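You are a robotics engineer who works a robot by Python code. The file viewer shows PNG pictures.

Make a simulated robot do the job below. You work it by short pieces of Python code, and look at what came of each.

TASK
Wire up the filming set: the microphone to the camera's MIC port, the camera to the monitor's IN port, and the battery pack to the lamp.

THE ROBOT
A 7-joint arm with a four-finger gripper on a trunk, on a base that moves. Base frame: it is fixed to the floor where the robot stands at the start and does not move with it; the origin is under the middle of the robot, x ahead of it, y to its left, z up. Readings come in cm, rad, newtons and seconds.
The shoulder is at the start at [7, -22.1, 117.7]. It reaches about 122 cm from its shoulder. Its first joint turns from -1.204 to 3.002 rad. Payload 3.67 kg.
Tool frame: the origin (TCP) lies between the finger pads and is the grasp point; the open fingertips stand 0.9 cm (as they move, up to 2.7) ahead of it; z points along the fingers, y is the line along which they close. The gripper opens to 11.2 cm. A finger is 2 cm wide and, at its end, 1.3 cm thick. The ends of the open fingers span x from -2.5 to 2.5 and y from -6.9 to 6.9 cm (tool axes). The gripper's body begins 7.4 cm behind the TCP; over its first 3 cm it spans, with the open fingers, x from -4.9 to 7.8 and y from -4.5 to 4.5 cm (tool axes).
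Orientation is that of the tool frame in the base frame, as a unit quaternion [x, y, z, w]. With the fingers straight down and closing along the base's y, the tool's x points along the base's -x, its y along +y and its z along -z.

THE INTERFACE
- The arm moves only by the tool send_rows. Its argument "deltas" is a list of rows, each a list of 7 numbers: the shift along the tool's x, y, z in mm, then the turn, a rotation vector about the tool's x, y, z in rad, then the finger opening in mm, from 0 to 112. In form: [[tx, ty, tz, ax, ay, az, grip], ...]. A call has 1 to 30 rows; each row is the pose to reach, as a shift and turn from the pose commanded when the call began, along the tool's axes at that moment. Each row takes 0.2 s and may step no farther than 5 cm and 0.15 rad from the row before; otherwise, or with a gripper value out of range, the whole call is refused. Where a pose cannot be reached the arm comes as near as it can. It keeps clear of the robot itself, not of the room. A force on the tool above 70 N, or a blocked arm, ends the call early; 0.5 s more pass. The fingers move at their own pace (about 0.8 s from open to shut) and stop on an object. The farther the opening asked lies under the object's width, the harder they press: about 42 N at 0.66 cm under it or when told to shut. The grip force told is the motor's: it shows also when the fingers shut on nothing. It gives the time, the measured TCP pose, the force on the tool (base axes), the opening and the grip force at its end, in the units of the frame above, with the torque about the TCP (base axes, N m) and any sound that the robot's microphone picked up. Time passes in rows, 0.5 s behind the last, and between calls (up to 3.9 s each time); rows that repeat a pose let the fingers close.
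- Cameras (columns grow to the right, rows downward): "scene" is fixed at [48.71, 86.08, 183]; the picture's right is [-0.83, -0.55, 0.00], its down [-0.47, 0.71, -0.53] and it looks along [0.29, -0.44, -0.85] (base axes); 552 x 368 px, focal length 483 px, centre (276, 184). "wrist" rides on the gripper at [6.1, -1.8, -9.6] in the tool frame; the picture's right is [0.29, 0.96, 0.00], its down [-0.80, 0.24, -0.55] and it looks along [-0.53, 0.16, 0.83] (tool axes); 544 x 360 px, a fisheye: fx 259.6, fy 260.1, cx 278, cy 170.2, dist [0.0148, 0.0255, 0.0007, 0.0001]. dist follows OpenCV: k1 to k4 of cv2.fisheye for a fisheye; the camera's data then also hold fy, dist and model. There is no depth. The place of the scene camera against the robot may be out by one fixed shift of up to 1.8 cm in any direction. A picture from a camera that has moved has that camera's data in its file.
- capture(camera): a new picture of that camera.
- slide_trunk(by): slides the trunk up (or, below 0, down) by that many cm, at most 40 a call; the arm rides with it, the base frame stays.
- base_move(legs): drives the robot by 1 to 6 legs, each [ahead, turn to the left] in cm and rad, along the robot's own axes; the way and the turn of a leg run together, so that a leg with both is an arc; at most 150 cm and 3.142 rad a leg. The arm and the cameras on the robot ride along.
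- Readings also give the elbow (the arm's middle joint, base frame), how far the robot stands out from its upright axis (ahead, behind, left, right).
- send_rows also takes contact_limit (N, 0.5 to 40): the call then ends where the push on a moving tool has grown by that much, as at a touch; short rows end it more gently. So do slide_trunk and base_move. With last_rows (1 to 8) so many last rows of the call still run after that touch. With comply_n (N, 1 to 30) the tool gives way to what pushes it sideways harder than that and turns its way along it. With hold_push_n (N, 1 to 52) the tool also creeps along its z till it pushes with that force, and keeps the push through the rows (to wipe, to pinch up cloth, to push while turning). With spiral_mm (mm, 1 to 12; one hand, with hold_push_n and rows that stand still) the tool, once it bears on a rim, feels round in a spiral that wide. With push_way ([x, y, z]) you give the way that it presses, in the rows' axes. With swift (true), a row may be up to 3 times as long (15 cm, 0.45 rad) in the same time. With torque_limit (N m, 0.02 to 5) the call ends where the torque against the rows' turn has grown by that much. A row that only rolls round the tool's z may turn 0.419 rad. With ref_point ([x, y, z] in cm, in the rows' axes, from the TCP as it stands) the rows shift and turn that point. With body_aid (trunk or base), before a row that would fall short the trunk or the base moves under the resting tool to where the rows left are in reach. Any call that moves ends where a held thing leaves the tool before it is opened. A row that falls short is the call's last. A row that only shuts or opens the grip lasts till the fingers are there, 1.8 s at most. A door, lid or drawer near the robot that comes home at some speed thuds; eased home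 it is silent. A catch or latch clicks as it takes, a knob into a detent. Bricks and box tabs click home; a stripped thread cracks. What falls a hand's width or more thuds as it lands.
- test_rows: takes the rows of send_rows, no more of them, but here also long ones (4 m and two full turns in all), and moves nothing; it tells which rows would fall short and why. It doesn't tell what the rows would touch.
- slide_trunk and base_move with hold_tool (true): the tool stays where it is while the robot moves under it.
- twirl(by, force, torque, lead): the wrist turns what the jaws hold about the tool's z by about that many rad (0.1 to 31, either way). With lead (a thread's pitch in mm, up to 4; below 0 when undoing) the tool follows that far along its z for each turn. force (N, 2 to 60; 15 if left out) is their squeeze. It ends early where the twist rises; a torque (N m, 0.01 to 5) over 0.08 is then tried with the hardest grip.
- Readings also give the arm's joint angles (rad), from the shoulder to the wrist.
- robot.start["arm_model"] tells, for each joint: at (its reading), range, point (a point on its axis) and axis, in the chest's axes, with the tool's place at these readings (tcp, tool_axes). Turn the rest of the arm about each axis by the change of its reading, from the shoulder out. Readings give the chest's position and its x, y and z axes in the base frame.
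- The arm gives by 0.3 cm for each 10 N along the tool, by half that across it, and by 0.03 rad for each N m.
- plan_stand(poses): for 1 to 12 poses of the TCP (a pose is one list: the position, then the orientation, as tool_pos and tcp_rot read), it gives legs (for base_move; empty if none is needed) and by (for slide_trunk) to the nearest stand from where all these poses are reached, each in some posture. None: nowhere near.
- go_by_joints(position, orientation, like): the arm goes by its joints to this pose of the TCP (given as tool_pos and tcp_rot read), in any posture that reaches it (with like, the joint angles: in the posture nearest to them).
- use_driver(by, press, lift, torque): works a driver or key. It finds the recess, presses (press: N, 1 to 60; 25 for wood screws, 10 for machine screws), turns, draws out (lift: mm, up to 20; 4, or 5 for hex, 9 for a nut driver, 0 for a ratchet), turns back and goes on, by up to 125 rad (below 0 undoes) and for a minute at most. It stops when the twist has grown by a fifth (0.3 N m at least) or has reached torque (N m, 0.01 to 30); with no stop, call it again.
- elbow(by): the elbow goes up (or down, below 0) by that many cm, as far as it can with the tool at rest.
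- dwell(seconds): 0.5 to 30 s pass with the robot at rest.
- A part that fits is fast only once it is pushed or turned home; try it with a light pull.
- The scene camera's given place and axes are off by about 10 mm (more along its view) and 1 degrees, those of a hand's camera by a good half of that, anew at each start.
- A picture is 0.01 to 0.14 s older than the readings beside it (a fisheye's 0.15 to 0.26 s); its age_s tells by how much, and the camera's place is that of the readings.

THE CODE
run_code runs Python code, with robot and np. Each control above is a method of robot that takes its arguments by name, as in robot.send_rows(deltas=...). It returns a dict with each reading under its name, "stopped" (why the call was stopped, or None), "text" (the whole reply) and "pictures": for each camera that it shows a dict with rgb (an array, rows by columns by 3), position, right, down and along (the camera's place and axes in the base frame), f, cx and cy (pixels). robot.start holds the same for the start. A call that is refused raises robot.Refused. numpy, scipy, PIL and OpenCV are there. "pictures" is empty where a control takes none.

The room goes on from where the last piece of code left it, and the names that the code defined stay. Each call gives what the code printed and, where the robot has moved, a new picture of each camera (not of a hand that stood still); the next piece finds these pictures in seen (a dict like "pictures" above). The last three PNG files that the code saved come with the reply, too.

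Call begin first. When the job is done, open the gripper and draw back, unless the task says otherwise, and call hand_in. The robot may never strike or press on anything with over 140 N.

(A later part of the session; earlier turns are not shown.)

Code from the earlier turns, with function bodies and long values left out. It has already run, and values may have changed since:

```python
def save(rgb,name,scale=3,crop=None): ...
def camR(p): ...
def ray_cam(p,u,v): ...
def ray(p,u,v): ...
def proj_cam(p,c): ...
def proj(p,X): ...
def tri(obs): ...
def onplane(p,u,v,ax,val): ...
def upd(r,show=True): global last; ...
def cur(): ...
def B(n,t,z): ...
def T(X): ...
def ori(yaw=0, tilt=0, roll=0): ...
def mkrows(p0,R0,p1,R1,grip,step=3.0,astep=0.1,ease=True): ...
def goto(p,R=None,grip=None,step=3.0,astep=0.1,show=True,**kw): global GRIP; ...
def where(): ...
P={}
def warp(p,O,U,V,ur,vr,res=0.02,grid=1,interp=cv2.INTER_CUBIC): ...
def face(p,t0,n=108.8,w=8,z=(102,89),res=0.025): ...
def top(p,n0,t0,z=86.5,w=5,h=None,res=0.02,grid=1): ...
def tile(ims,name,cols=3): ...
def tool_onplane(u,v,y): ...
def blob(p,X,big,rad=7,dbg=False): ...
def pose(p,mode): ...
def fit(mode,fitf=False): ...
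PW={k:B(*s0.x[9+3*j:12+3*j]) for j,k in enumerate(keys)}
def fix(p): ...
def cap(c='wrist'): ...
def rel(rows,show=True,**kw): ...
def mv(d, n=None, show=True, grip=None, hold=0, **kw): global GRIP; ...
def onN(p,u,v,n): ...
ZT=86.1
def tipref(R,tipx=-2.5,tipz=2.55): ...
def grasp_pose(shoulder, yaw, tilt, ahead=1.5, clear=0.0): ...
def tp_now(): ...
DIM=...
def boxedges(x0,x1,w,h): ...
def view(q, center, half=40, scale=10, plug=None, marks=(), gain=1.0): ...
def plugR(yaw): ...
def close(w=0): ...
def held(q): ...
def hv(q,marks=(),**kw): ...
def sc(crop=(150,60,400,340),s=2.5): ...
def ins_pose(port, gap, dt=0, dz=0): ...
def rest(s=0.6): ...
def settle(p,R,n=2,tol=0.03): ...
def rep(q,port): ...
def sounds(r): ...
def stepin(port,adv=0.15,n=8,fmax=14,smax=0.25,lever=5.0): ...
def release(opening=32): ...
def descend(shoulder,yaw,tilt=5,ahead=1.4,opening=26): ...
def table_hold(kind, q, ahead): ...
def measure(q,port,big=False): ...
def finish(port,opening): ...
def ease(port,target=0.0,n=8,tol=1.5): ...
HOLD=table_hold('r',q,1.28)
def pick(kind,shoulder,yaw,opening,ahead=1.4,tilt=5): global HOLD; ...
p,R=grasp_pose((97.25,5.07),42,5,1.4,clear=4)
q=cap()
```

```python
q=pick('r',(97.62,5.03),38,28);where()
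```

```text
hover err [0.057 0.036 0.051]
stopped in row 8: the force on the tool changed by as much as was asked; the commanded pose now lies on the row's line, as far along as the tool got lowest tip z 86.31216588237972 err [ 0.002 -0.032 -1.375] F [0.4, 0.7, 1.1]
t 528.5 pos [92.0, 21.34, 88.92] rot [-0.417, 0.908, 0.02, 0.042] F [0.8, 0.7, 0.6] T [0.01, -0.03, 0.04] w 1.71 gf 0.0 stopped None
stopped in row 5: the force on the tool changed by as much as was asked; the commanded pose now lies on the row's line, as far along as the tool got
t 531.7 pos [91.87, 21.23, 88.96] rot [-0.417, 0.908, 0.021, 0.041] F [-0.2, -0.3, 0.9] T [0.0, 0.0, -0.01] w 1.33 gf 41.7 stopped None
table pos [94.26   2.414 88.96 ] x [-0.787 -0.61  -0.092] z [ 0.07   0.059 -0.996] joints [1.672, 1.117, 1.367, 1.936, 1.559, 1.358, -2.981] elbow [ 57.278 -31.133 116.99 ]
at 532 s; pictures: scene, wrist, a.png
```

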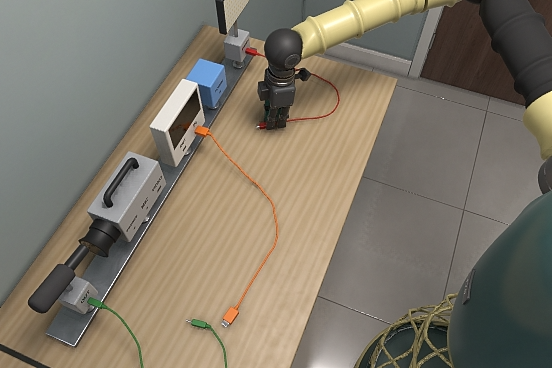

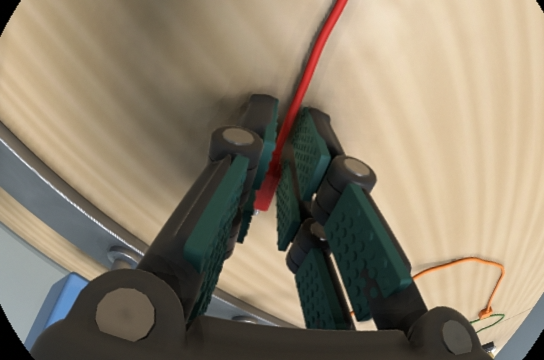

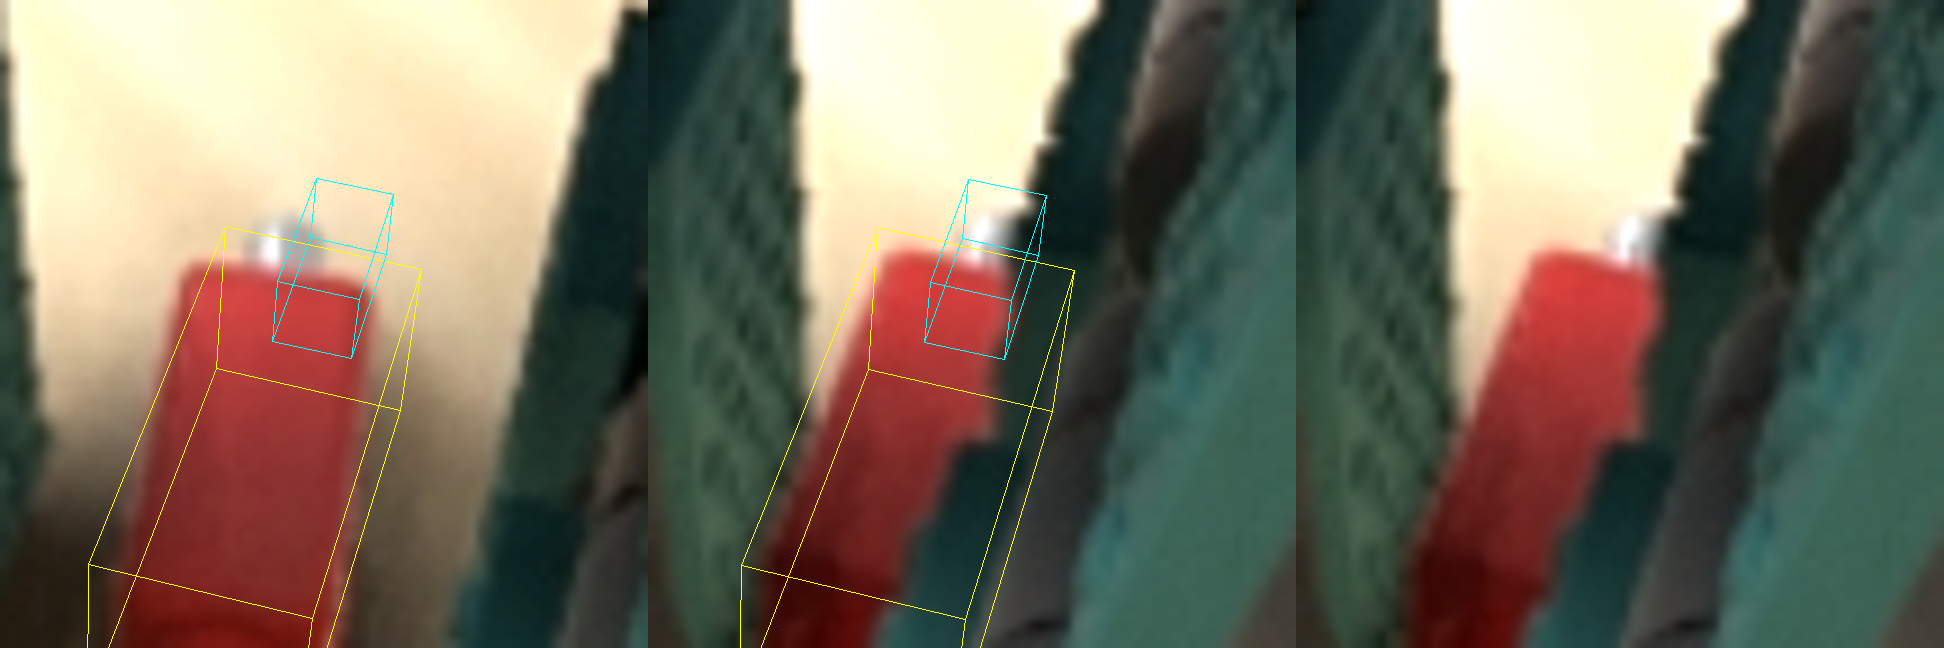

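```python
HOLD=table_hold('r',q,1.28); HOLD[1][1]=0.0; HOLD[1][2]+=0.05
mv((0,0,7),n=7,show=False)
PW['bat']=B(108.8,3.35,93.55)
p,R=ins_pose(PW['bat'],5,dt=-0.5); goto(p,R,step=1.0,astep=0.07,show=False)
qa=settle(p,R);rep(qa,PW['bat']);measure(qa,PW['bat'])
p,R=ins_pose(PW['bat'],1.3,dt=-0.7); goto(p,R,step=1,show=False)
qb=settle(p,R);rep(qb,PW['bat']);e=measure(qb,PW['bat']);where()
tile([hv(qa,marks=[PW['bat']],half=60,scale=7),hv(qb,marks=[PW['bat']],half=60,scale=7)],'a.png')
```

```text
tip-port [-5.055 -0.481 -0.199] axis [ 1.     0.002 -0.002] F [ 0.034 -1.334 -0.6  ]
hole [108.8     3.396  93.385] tip-hole [-5.055 -0.527 -0.034] area 53.4
tip-port [-1.354 -0.702  0.008] axis [1.    0.001 0.002] F [ 0.588 -0.12  -0.2  ]
hole [108.8     3.414  93.575] tip-hole [-1.354 -0.766 -0.017] area 70.4
table pos [102.274   2.624  95.69 ] x [-0.996 -0.001 -0.094] z [ 0.094 -0.007 -0.996] joints [1.785, 0.983, 1.347, 1.745, 1.611, 1.445, -2.384] elbow [ 62.431 -26.991 120.22 ]
at 542 s; pictures: scene, wrist, a.png
```

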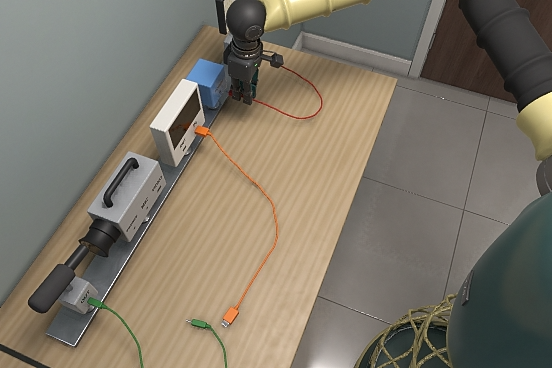

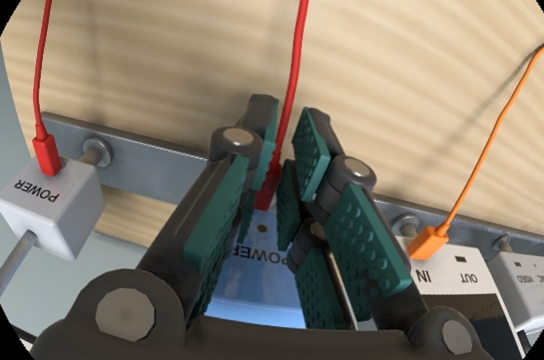

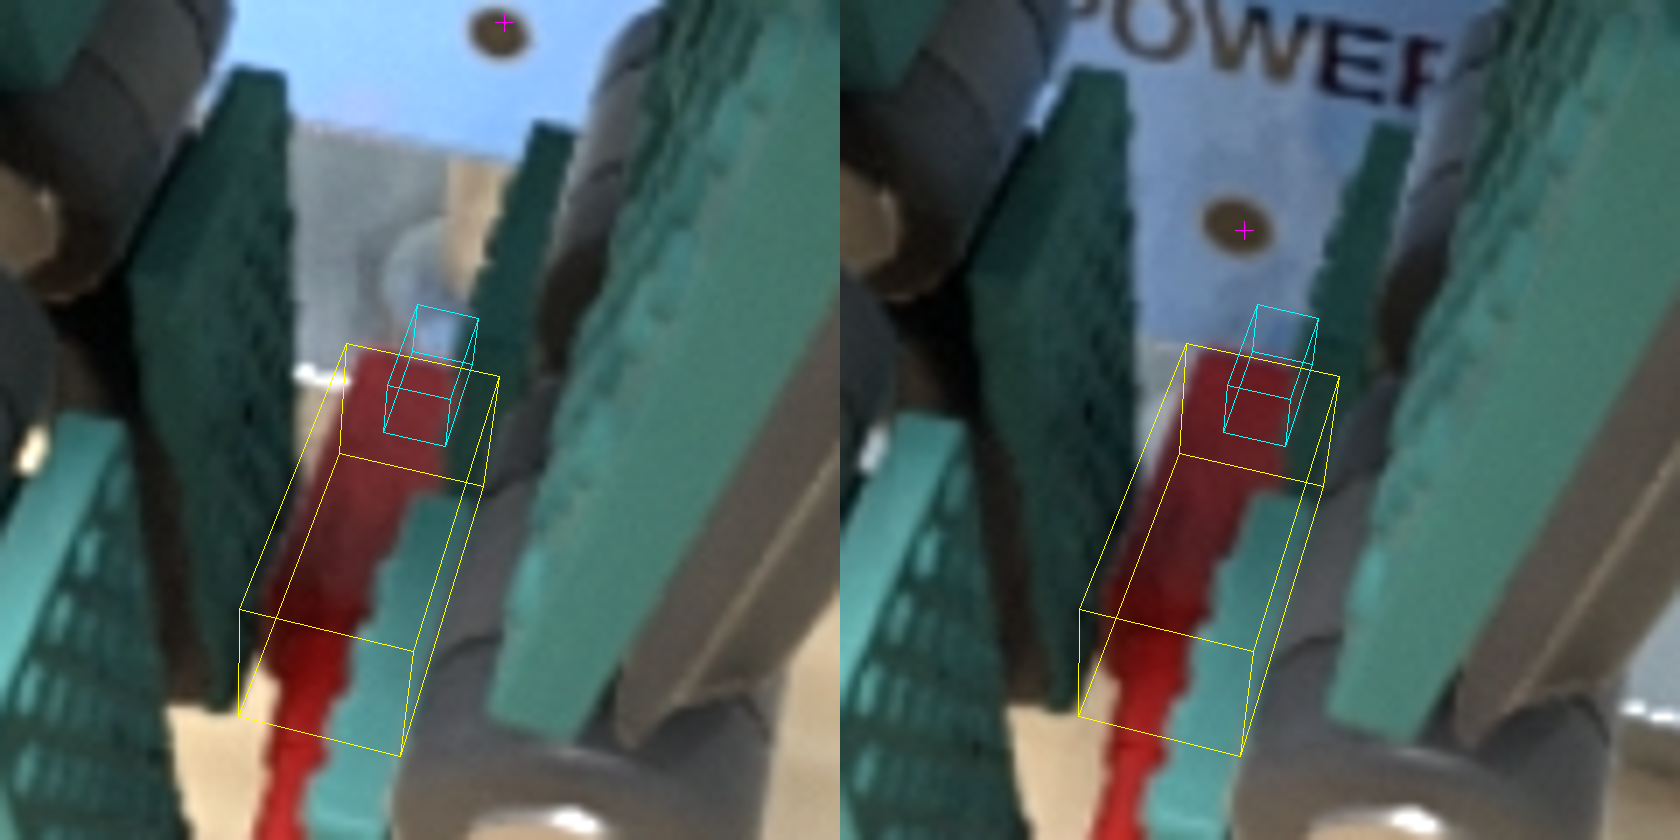

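```python
PW['bat']=B(108.8,3.41,93.55)
mv((0.9,-e[1]+0.01,-e[2]),n=4,show=False);rest();q=cap();rep(q,PW['bat'])
ims=[hv(q,marks=[PW['bat']],half=36,scale=9)]
r=mv((1.0,0,0),n=22,contact_limit=3); rest(); q=cap(); rep(q,PW['bat']);print(sounds(r))
ims+=[view(q,held(q)[1],half=36,scale=9,gain=1.4)]
q=stepin(PW['bat'],adv=0.1,n=3,fmax=6)
ims+=[view(q,held(q)[1],half=36,scale=9,gain=1.4)]
tile(ims,'a.png')
```

```text
tip-port [-0.34   0.145  0.022] axis [1.    0.001 0.001] F [ 0.194 -0.55   0.1  ]
t 545.9 pos [100.78, 24.16, 95.61] rot [-0.102, 0.994, 0.003, 0.048] F [0.1, 1.4, 0.8] T [0.06, -0.06, 0.09] w 1.33 gf 41.7 stopped stopped in row 7: the force on the tool changed by as much as was asked; the commanded pose now lies on the row's line, as far along as the tool got
tip-port [-0.     0.08   0.003] axis [1.    0.004 0.004] F [0.356 0.744 1.3  ]
[]
shoulder-port [-1.111  0.08  -0.002] F [-0.172  1.158  1.1  ] Tq [ 0.015 -0.075  0.08 ] w 1.33 [] None
shoulder-port [-1.182 -0.038  0.052] F [-1.855  1.91  -0.7  ] Tq [0.032 0.055 0.11 ] w 1.33 [] None
shoulder-port [-0.972  0.029 -0.033] F [-2.403  2.226  0.8  ] Tq [0.047 0.031 0.06 ] w 1.33 [] None
at 550 s; pictures: scene, wrist, a.png
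```

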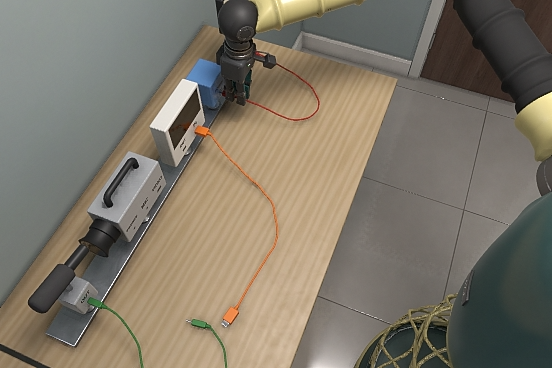

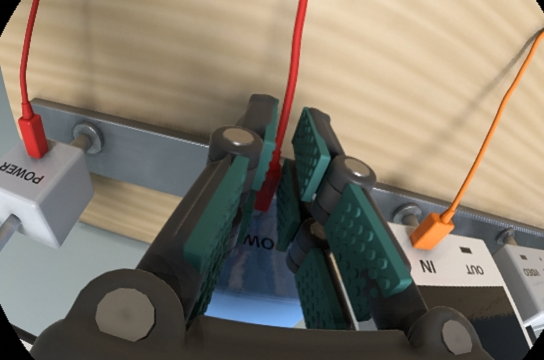

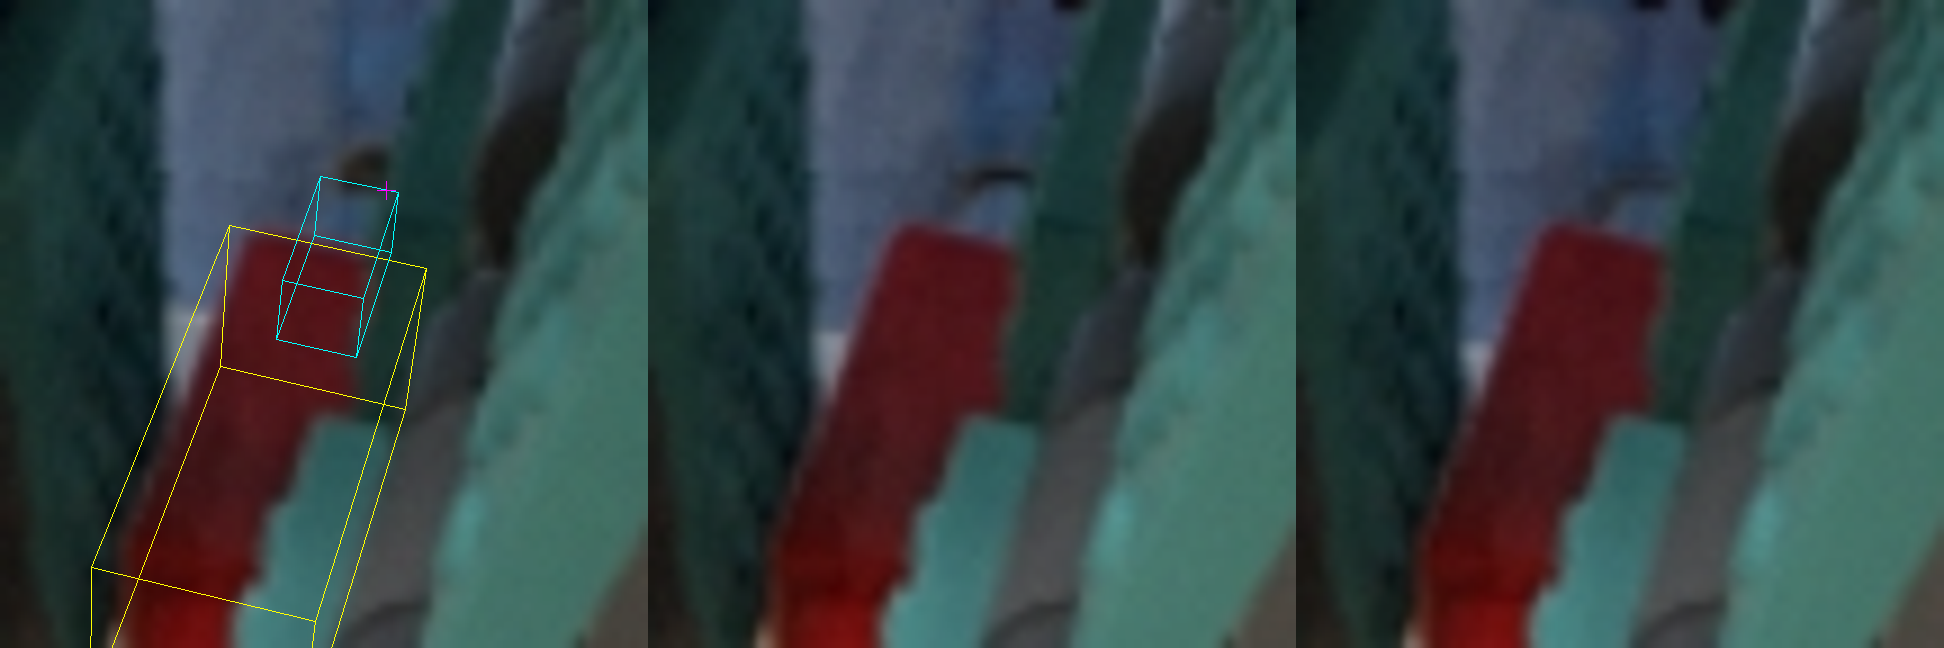

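```python
mv((0,0.02,0.06),n=1,hold=2,show=False)
q=stepin(PW['bat'],adv=0.13,n=14,fmax=18)
tile([hv(q,marks=[PW['bat']],half=36,scale=9),view(q,held(q)[1],half=36,scale=9,gain=1.4)],'a.png')
```

```text
shoulder-port [-0.89   0.054 -0.086] F [-3.549  0.113 -1.1  ] Tq [-0.013  0.186 -0.02 ] w 1.33 [] None
shoulder-port [-0.825 -0.074 -0.004] F [-4.063 -0.905 -1.4  ] Tq [-0.035  0.13  -0.06 ] w 1.33 [] None
shoulder-port [-0.732  0.005 -0.016] F [-6.847 -0.541 -0.2  ] Tq [0.022 0.159 0.06 ] w 1.33 [] None
shoulder-port [-0.77   0.076 -0.072] F [-8.86   1.095 -0.8  ] Tq [0.026 0.229 0.03 ] w 1.33 [] None
shoulder-port [-0.684  0.169 -0.031] F [-11.492   0.204  -1.2  ] Tq [-0.007  0.267 -0.06 ] w 1.33 [] None
shoulder-port [-0.365  0.046 -0.025] F [-9.276  0.058 -3.   ] Tq [-0.003  0.286  0.01 ] w 1.33 ['heard: snap'] None
shoulder-port [-0.316  0.006 -0.026] F [-9.516 -1.118 -1.   ] Tq [-0.003  0.286 -0.01 ] w 1.33 [] None
shoulder-port [-0.243  0.051 -0.03 ] F [-14.037   1.234  -0.6  ] Tq [-0.006  0.42   0.05 ] w 1.33 [] None
shoulder-port [-0.246 -0.066  0.059] F [-18.258   0.055  -0.7  ] Tq [0.049 0.49  0.05 ] w 1.33 [] None
at 560 s; pictures: scene, wrist, a.png
```

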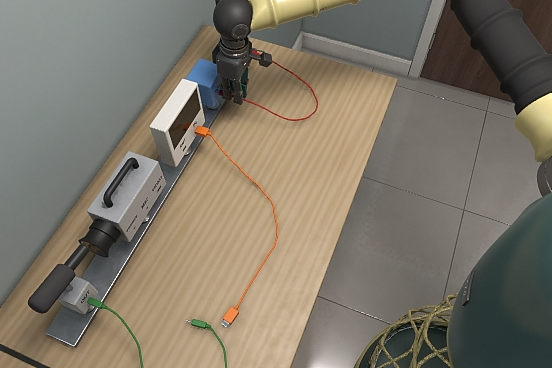

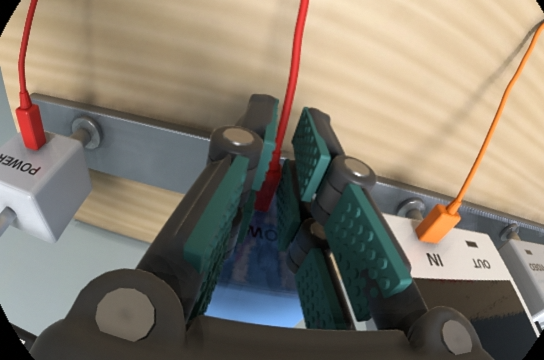

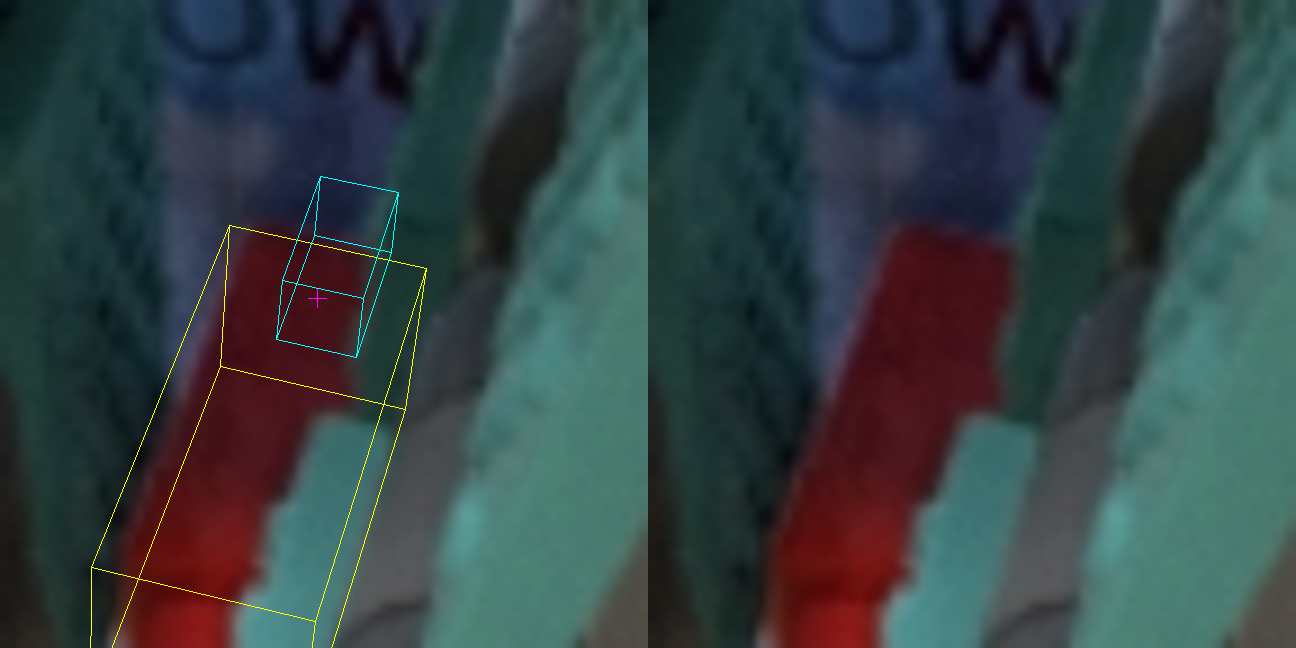

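```python
finish(PW['bat'],32)
goto(B(97,7,104),ori(0,5),grip=112,show=False)
goto(B(99,9,102),ori(-45,15),show=False);rest()
q=cap();where()
o=PW['bat']
tile([view(q,o,half=50,scale=8,plug=('r',o,plugR(0))),view(q,o,half=50,scale=8)],'a.png')
goto(B(88,30,106),ori(0,5),grip=45,show=False)
goto(B(84,48,102),ori(60,5),show=False);where()
p,R=grasp_pose((83.7,53.8),82,5,1.4,clear=5)
goto(p,R,show=False);rest();q=cap();where();P['o3']=q
top(q,83.5,51.5,z=ZT+1.0,w=6,h=4,res=0.01,grid=0.5).save('b.png')
```

```text
ease 3 [-0.194  0.05  -0.097] F [ 3.569 -0.015 -1.3  ]
ease -9 [-0.27   0.128 -0.081] F [-7.067 -1.618  1.2  ]
ease 0 [-0.238 -0.027 -0.057] F [-1.443  1.928 -1.9  ]
t 577.9 pos [101.66, 24.14, 95.73] rot [-0.1, 0.994, 0.004, 0.046] F [0.4, 0.2, 0.1] T [-0.03, 0.0, 0.03] w 3.2 gf 0.0 stopped None
[]
t 580.2 pos [98.52, 23.89, 102.13] rot [-0.1, 0.994, 0.004, 0.047] F [-0.2, -0.1, 0.0] T [0.01, 0.0, 0.01] w 3.2 gf 0.1 stopped None
[]
table pos [ 98.924   9.157 102.38 ] x [-0.684  0.683 -0.257] z [ 0.182 -0.181 -0.967] joints [1.909, 0.901, 1.321, 1.897, 1.517, 1.569, -1.379] elbow [ 64.701 -24.474 125.32 ]
table pos [ 83.877  48.218 102.37 ] x [-0.494 -0.866 -0.083] z [ 0.042  0.072 -0.997] joints [1.794, 0.374, 1.534, 1.957, 1.737, 1.463, -2.609] elbow [ 79.779  -1.273 125.35 ]
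table pos [82.979 49.667 93.82 ] x [-0.141 -0.986 -0.095] z [ 0.018  0.093 -0.996] joints [1.689, 0.351, 1.477, 1.97, 1.63, 1.388, -2.951] elbow [ 80.956  -0.258 119.86 ]
at 592 s; pictures: scene, wrist, a.png, b.png
```

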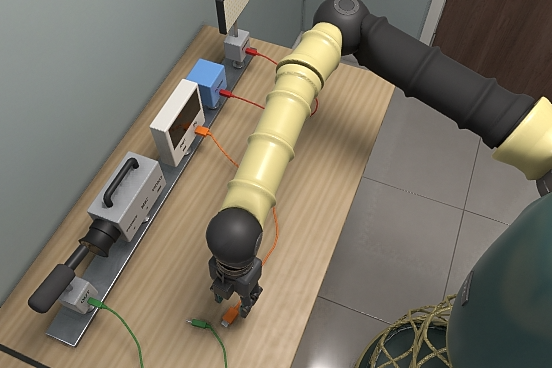

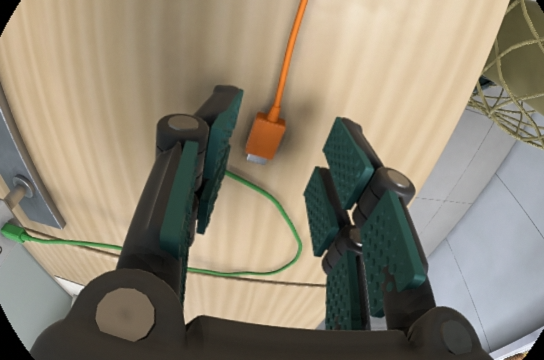

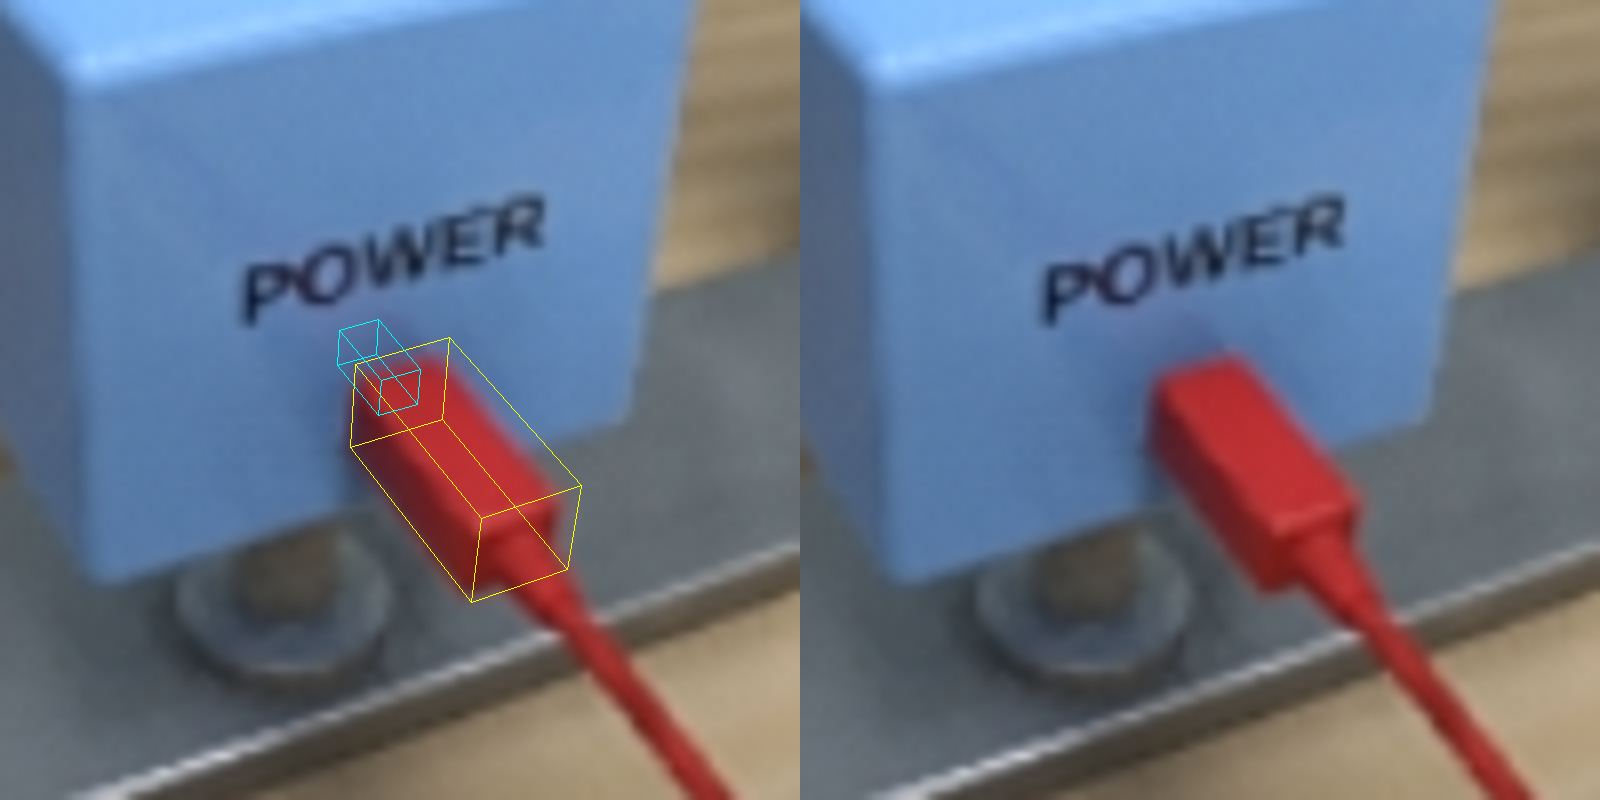

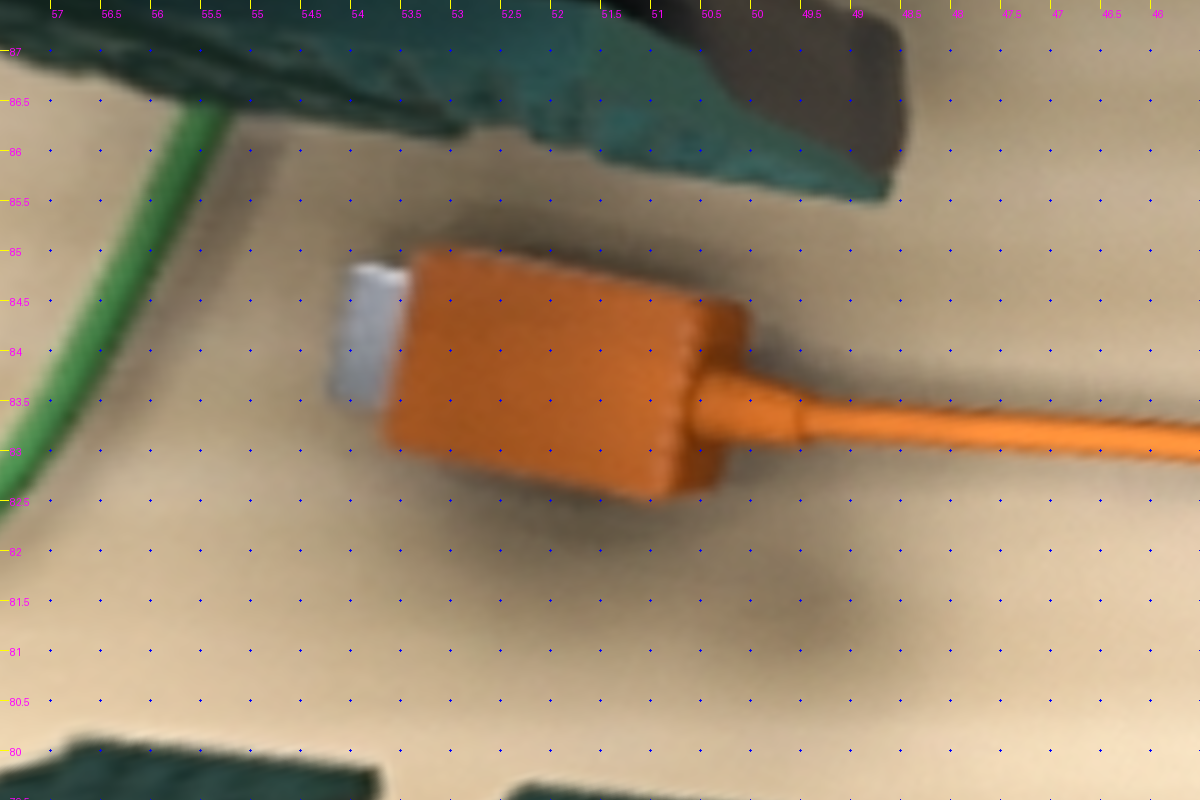

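```python
q=pick('o',(84.05,53.52),79.2,34,ahead=1.4);where()
```

```text
hover err [ 0.116 -0.121  0.014]
stopped in row 8: the force on the tool changed by as much as was asked; the commanded pose now lies on the row's line, as far along as the tool got lowest tip z 86.08282408616327 err [ 0.053 -0.219 -1.618] F [-0.8, -0.7, -0.2]
t 600.9 pos [71.91, 65.13, 88.96] rot [0.71, -0.703, -0.029, -0.032] F [0.1, -0.3, 0.9] T [0.02, 0.01, 0.01] w 2.5 gf 0.1 stopped None
stopped in row 4: the force on the tool changed by as much as was asked; the commanded pose now lies on the row's line, as far along as the tool got
t 603.9 pos [72.0, 64.97, 89.0] rot [0.71, -0.703, -0.029, -0.032] F [-0.3, 0.0, 0.7] T [0.04, -0.03, -0.05] w 2.12 gf 41.7 stopped None
table pos [83.546 49.245 89.   ] x [-0.19  -0.978 -0.086] z [ 0.021  0.084 -0.996] joints [1.628, 0.351, 1.429, 1.963, 1.548, 1.354, -2.901] elbow [ 81.546  -0.419 117.37 ]
at 604 s; pictures: scene, wrist, a.png
```

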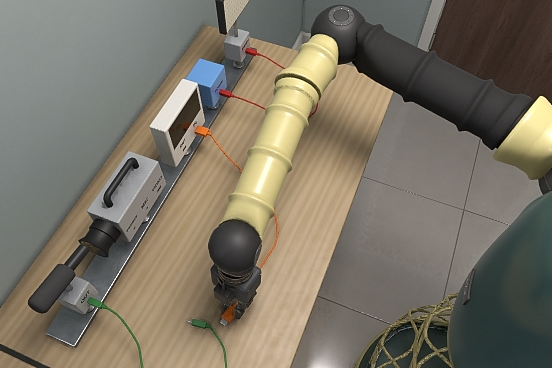

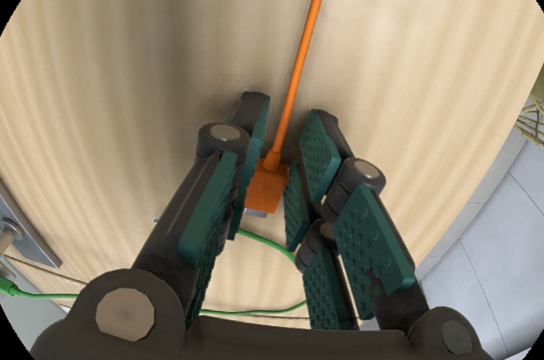

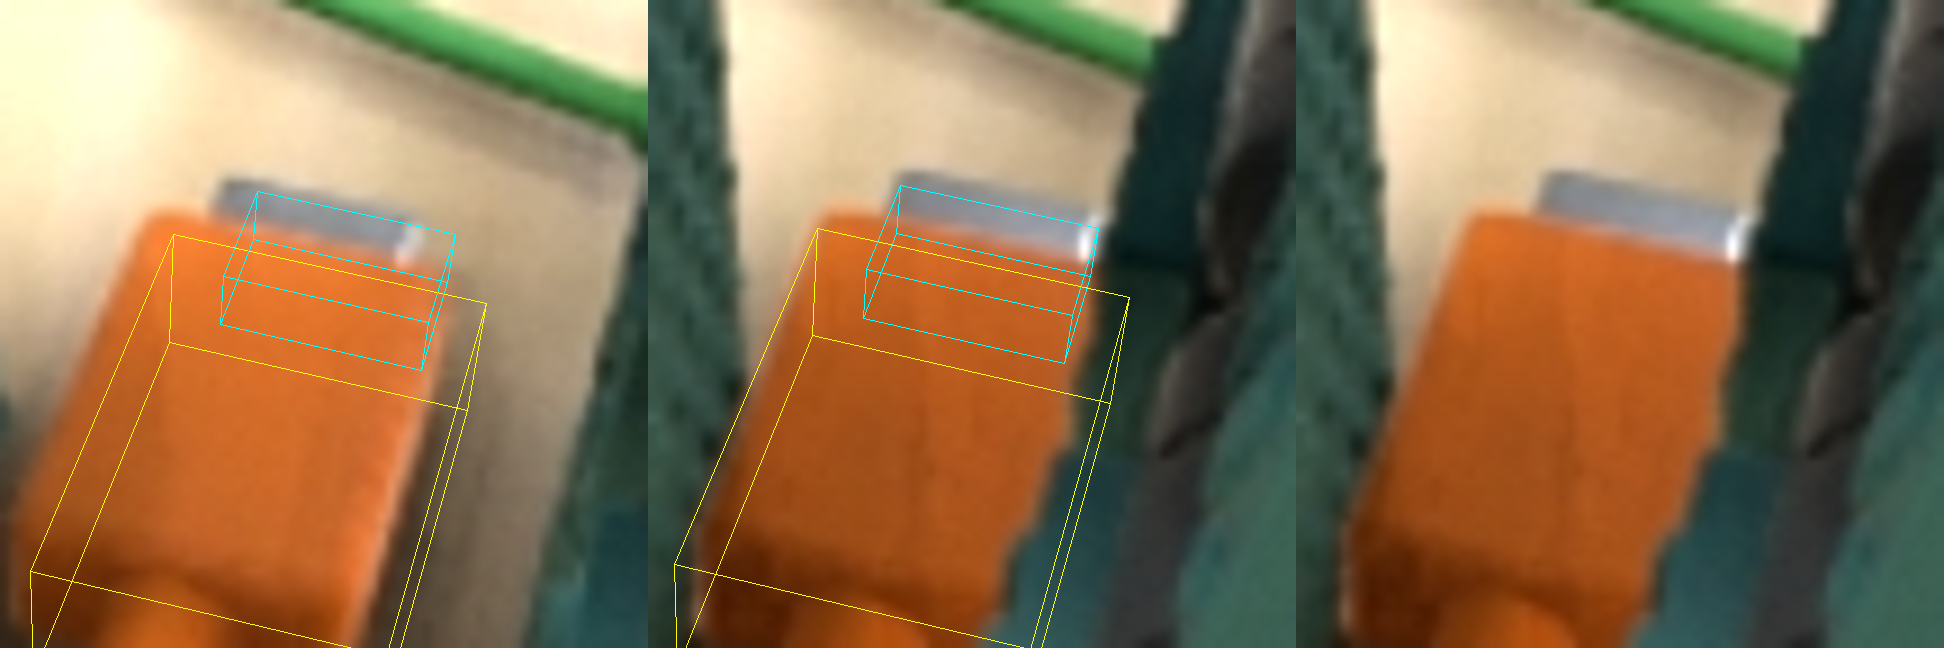

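```python
HOLD=table_hold('o',q,1.70); HOLD[1][1]=-0.01; HOLD[1][2]+=0.04
mv((1,-3,6),n=7,show=False)
goto(B(92,39,98),ori(30,5),step=1.2,astep=0.07,show=False)
PW['VIDEO']=B(108.85,34.22,93.54)
p,R=ins_pose(PW['VIDEO'],4,dt=-0.5); goto(p,R,step=1.0,astep=0.07,show=False)
qa=settle(p,R);rep(qa,PW['VIDEO']);measure(qa,PW['VIDEO'])
p,R=ins_pose(PW['VIDEO'],1.4,dt=-0.6); goto(p,R,step=1,show=False)
qb=settle(p,R);rep(qb,PW['VIDEO']);e=measure(qb,PW['VIDEO']);where()
tile([hv(qa,marks=[PW['VIDEO']],half=60,scale=7),hv(qb,marks=[PW['VIDEO']],half=60,scale=7)],'a.png')
```

```text
tip-port [-3.994 -0.663  0.204] axis [1.    0.002 0.007] F [-0.476 -1.332 -0.3  ]
hole [108.85   34.255  93.733] tip-hole [-3.994 -0.698  0.011] area 129.4
tip-port [-1.26  -0.559  0.172] axis [ 1.    -0.004  0.004] F [-0.466  1.218  0.   ]
no blob
table pos [102.201  33.493  96.12 ] x [-0.996  0.007 -0.093] z [ 0.093  0.002 -0.996] joints [1.733, 0.525, 1.414, 1.696, 1.618, 1.442, -1.965] elbow [ 77.751  -8.554 122.04 ]
at 617 s; pictures: scene, wrist, a.png
```

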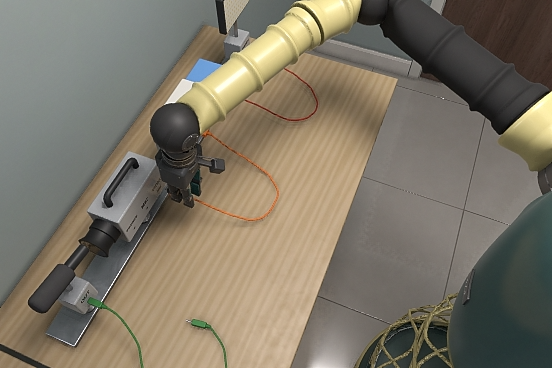

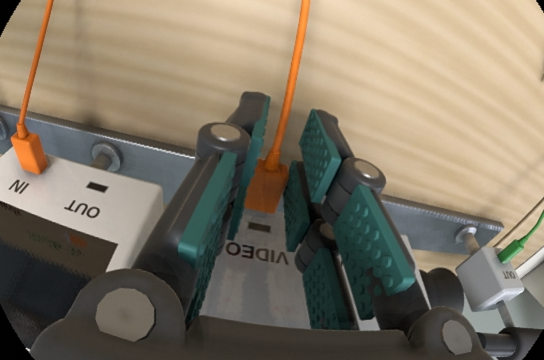

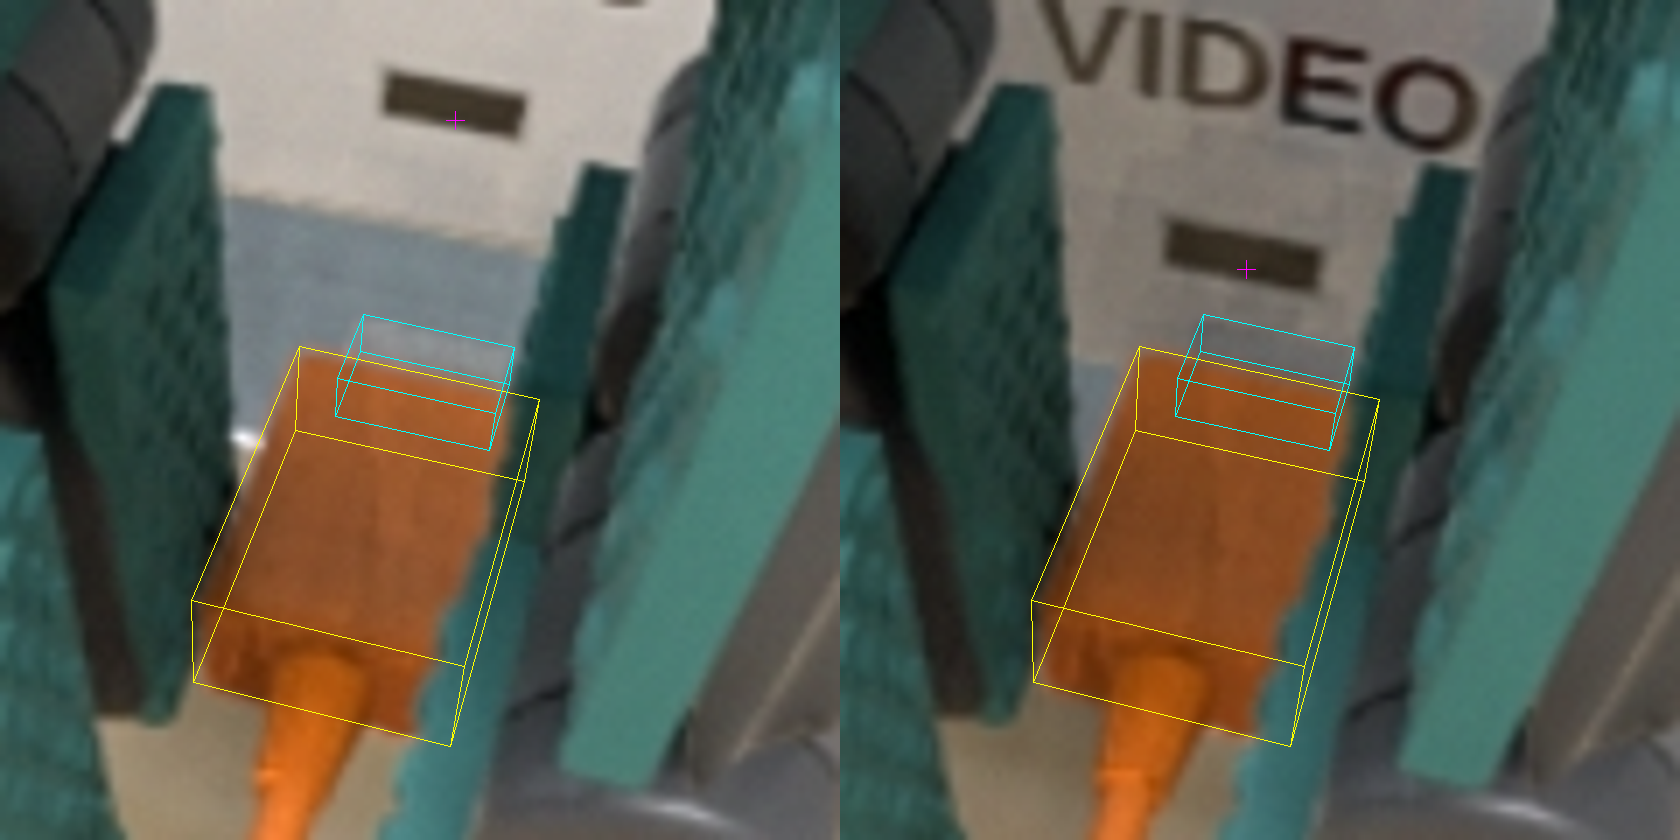

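```python
PW['VIDEO']=B(108.85,34.25,93.65)
mv((0.85,0.59,0.0),n=4,show=False);rest();q=cap();rep(q,PW['VIDEO'])
ims=[hv(q,marks=[PW['VIDEO']],half=36,scale=9)]
r=mv((1.0,0,0),n=22,contact_limit=3); rest(); q=cap(); rep(q,PW['VIDEO']);print(sounds(r))
ims+=[view(q,held(q)[1],half=36,scale=9,gain=1.4)]
q=stepin(PW['VIDEO'],adv=0.1,n=3,fmax=6)
ims+=[view(q,held(q)[1],half=36,scale=9,gain=1.4)]
tile(ims,'a.png')
```

```text
tip-port [-0.675  0.143 -0.041] axis [ 1.    -0.006  0.003] F [-0.142 -1.196 -0.7  ]
t 623.6 pos [94.79, 54.27, 95.87] rot [-0.096, 0.994, 0.005, 0.044] F [-0.5, -1.2, -1.8] T [-0.06, 0.06, -0.03] w 2.12 gf 42.2 stopped stopped in row 21: the force on the tool changed by as much as was asked; the commanded pose now lies on the row's line, as far along as the tool got
tip-port [0.251 0.065 0.   ] axis [ 1.    -0.008  0.   ] F [ 0.02   0.098 -1.6  ]
[]
shoulder-port [-0.685 -0.    -0.033] F [ 0.078 -0.118  0.1  ] Tq [-0.006  0.022  0.01 ] w 2.12 [] None
shoulder-port [-0.615  0.027 -0.107] F [-2.946 -0.929  0.1  ] Tq [-0.037  0.069  0.   ] w 2.12 [] None
shoulder-port [-0.538 -0.065 -0.12 ] F [-5.019  0.413 -1.   ] Tq [-0.017  0.218  0.01 ] w 2.12 [] None
at 627 s; pictures: scene, wrist, a.png
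```

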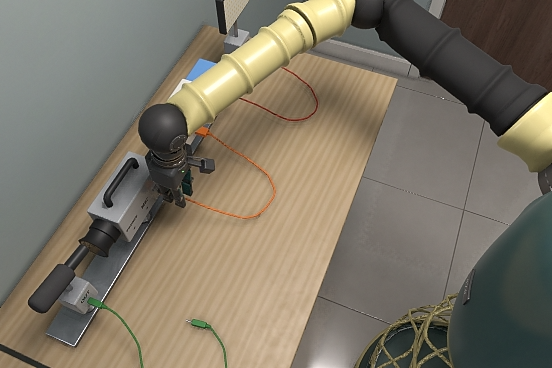

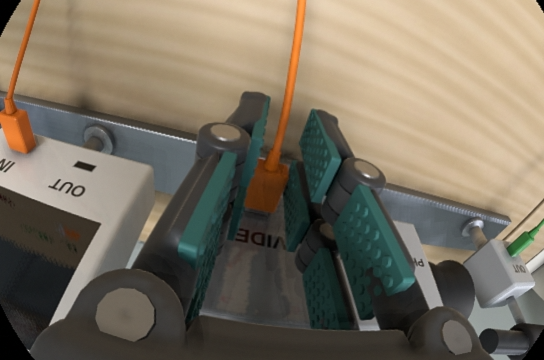

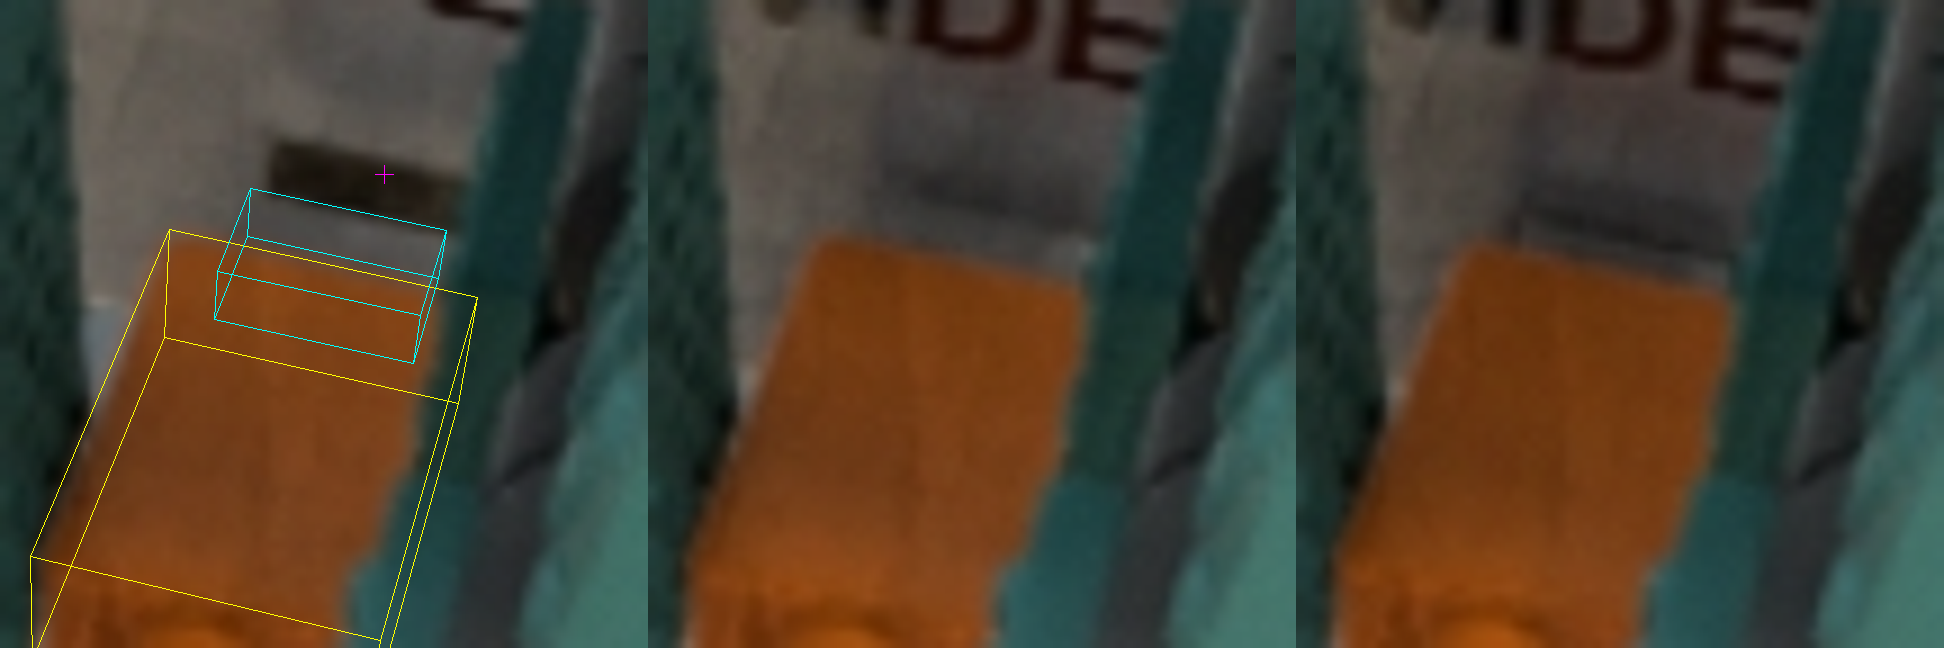

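```python
q=stepin(PW['VIDEO'],adv=0.12,n=12,fmax=17)
tile([hv(q,marks=[PW['VIDEO']],half=36,scale=9),view(q,held(q)[1],half=36,scale=9,gain=1.4)],'a.png')
```

```text
shoulder-port [-0.57   0.066 -0.151] F [-5.577 -1.821 -1.3  ] Tq [ 0.013  0.212 -0.03 ] w 2.12 [] None
shoulder-port [-0.512  0.107 -0.023] F [-6.549  0.419 -1.3  ] Tq [-0.019  0.208 -0.03 ] w 2.12 [] None
shoulder-port [-0.39  -0.017 -0.111] F [-10.016   1.434   0.6  ] Tq [0.005 0.224 0.07 ] w 2.12 [] None
shoulder-port [-0.332  0.045 -0.034] F [-10.518  -1.526   0.7  ] Tq [-0.074  0.24  -0.08 ] w 2.12 [] None
shoulder-port [-0.305  0.055 -0.027] F [-13.134  -3.339   0.9  ] Tq [-0.062  0.247 -0.13 ] w 2.12 [] None
shoulder-port [-0.044 -0.035 -0.134] F [-9.008 -1.63  -0.2  ] Tq [-0.015  0.177 -0.08 ] w 2.12 ['heard: snap'] None
shoulder-port [-0.004 -0.075 -0.133] F [-8.058  0.523 -1.6  ] Tq [-0.021  0.249  0.03 ] w 2.12 [] None
shoulder-port [ 0.042 -0.078 -0.136] F [-14.123  -0.687  -0.1  ] Tq [ 0.001  0.306 -0.03 ] w 2.12 [] None
shoulder-port [ 0.065 -0.086 -0.092] F [-18.336   0.173   0.1  ] Tq [-0.012  0.39   0.01 ] w 2.12 [] None
at 637 s; pictures: scene, wrist, a.png
```

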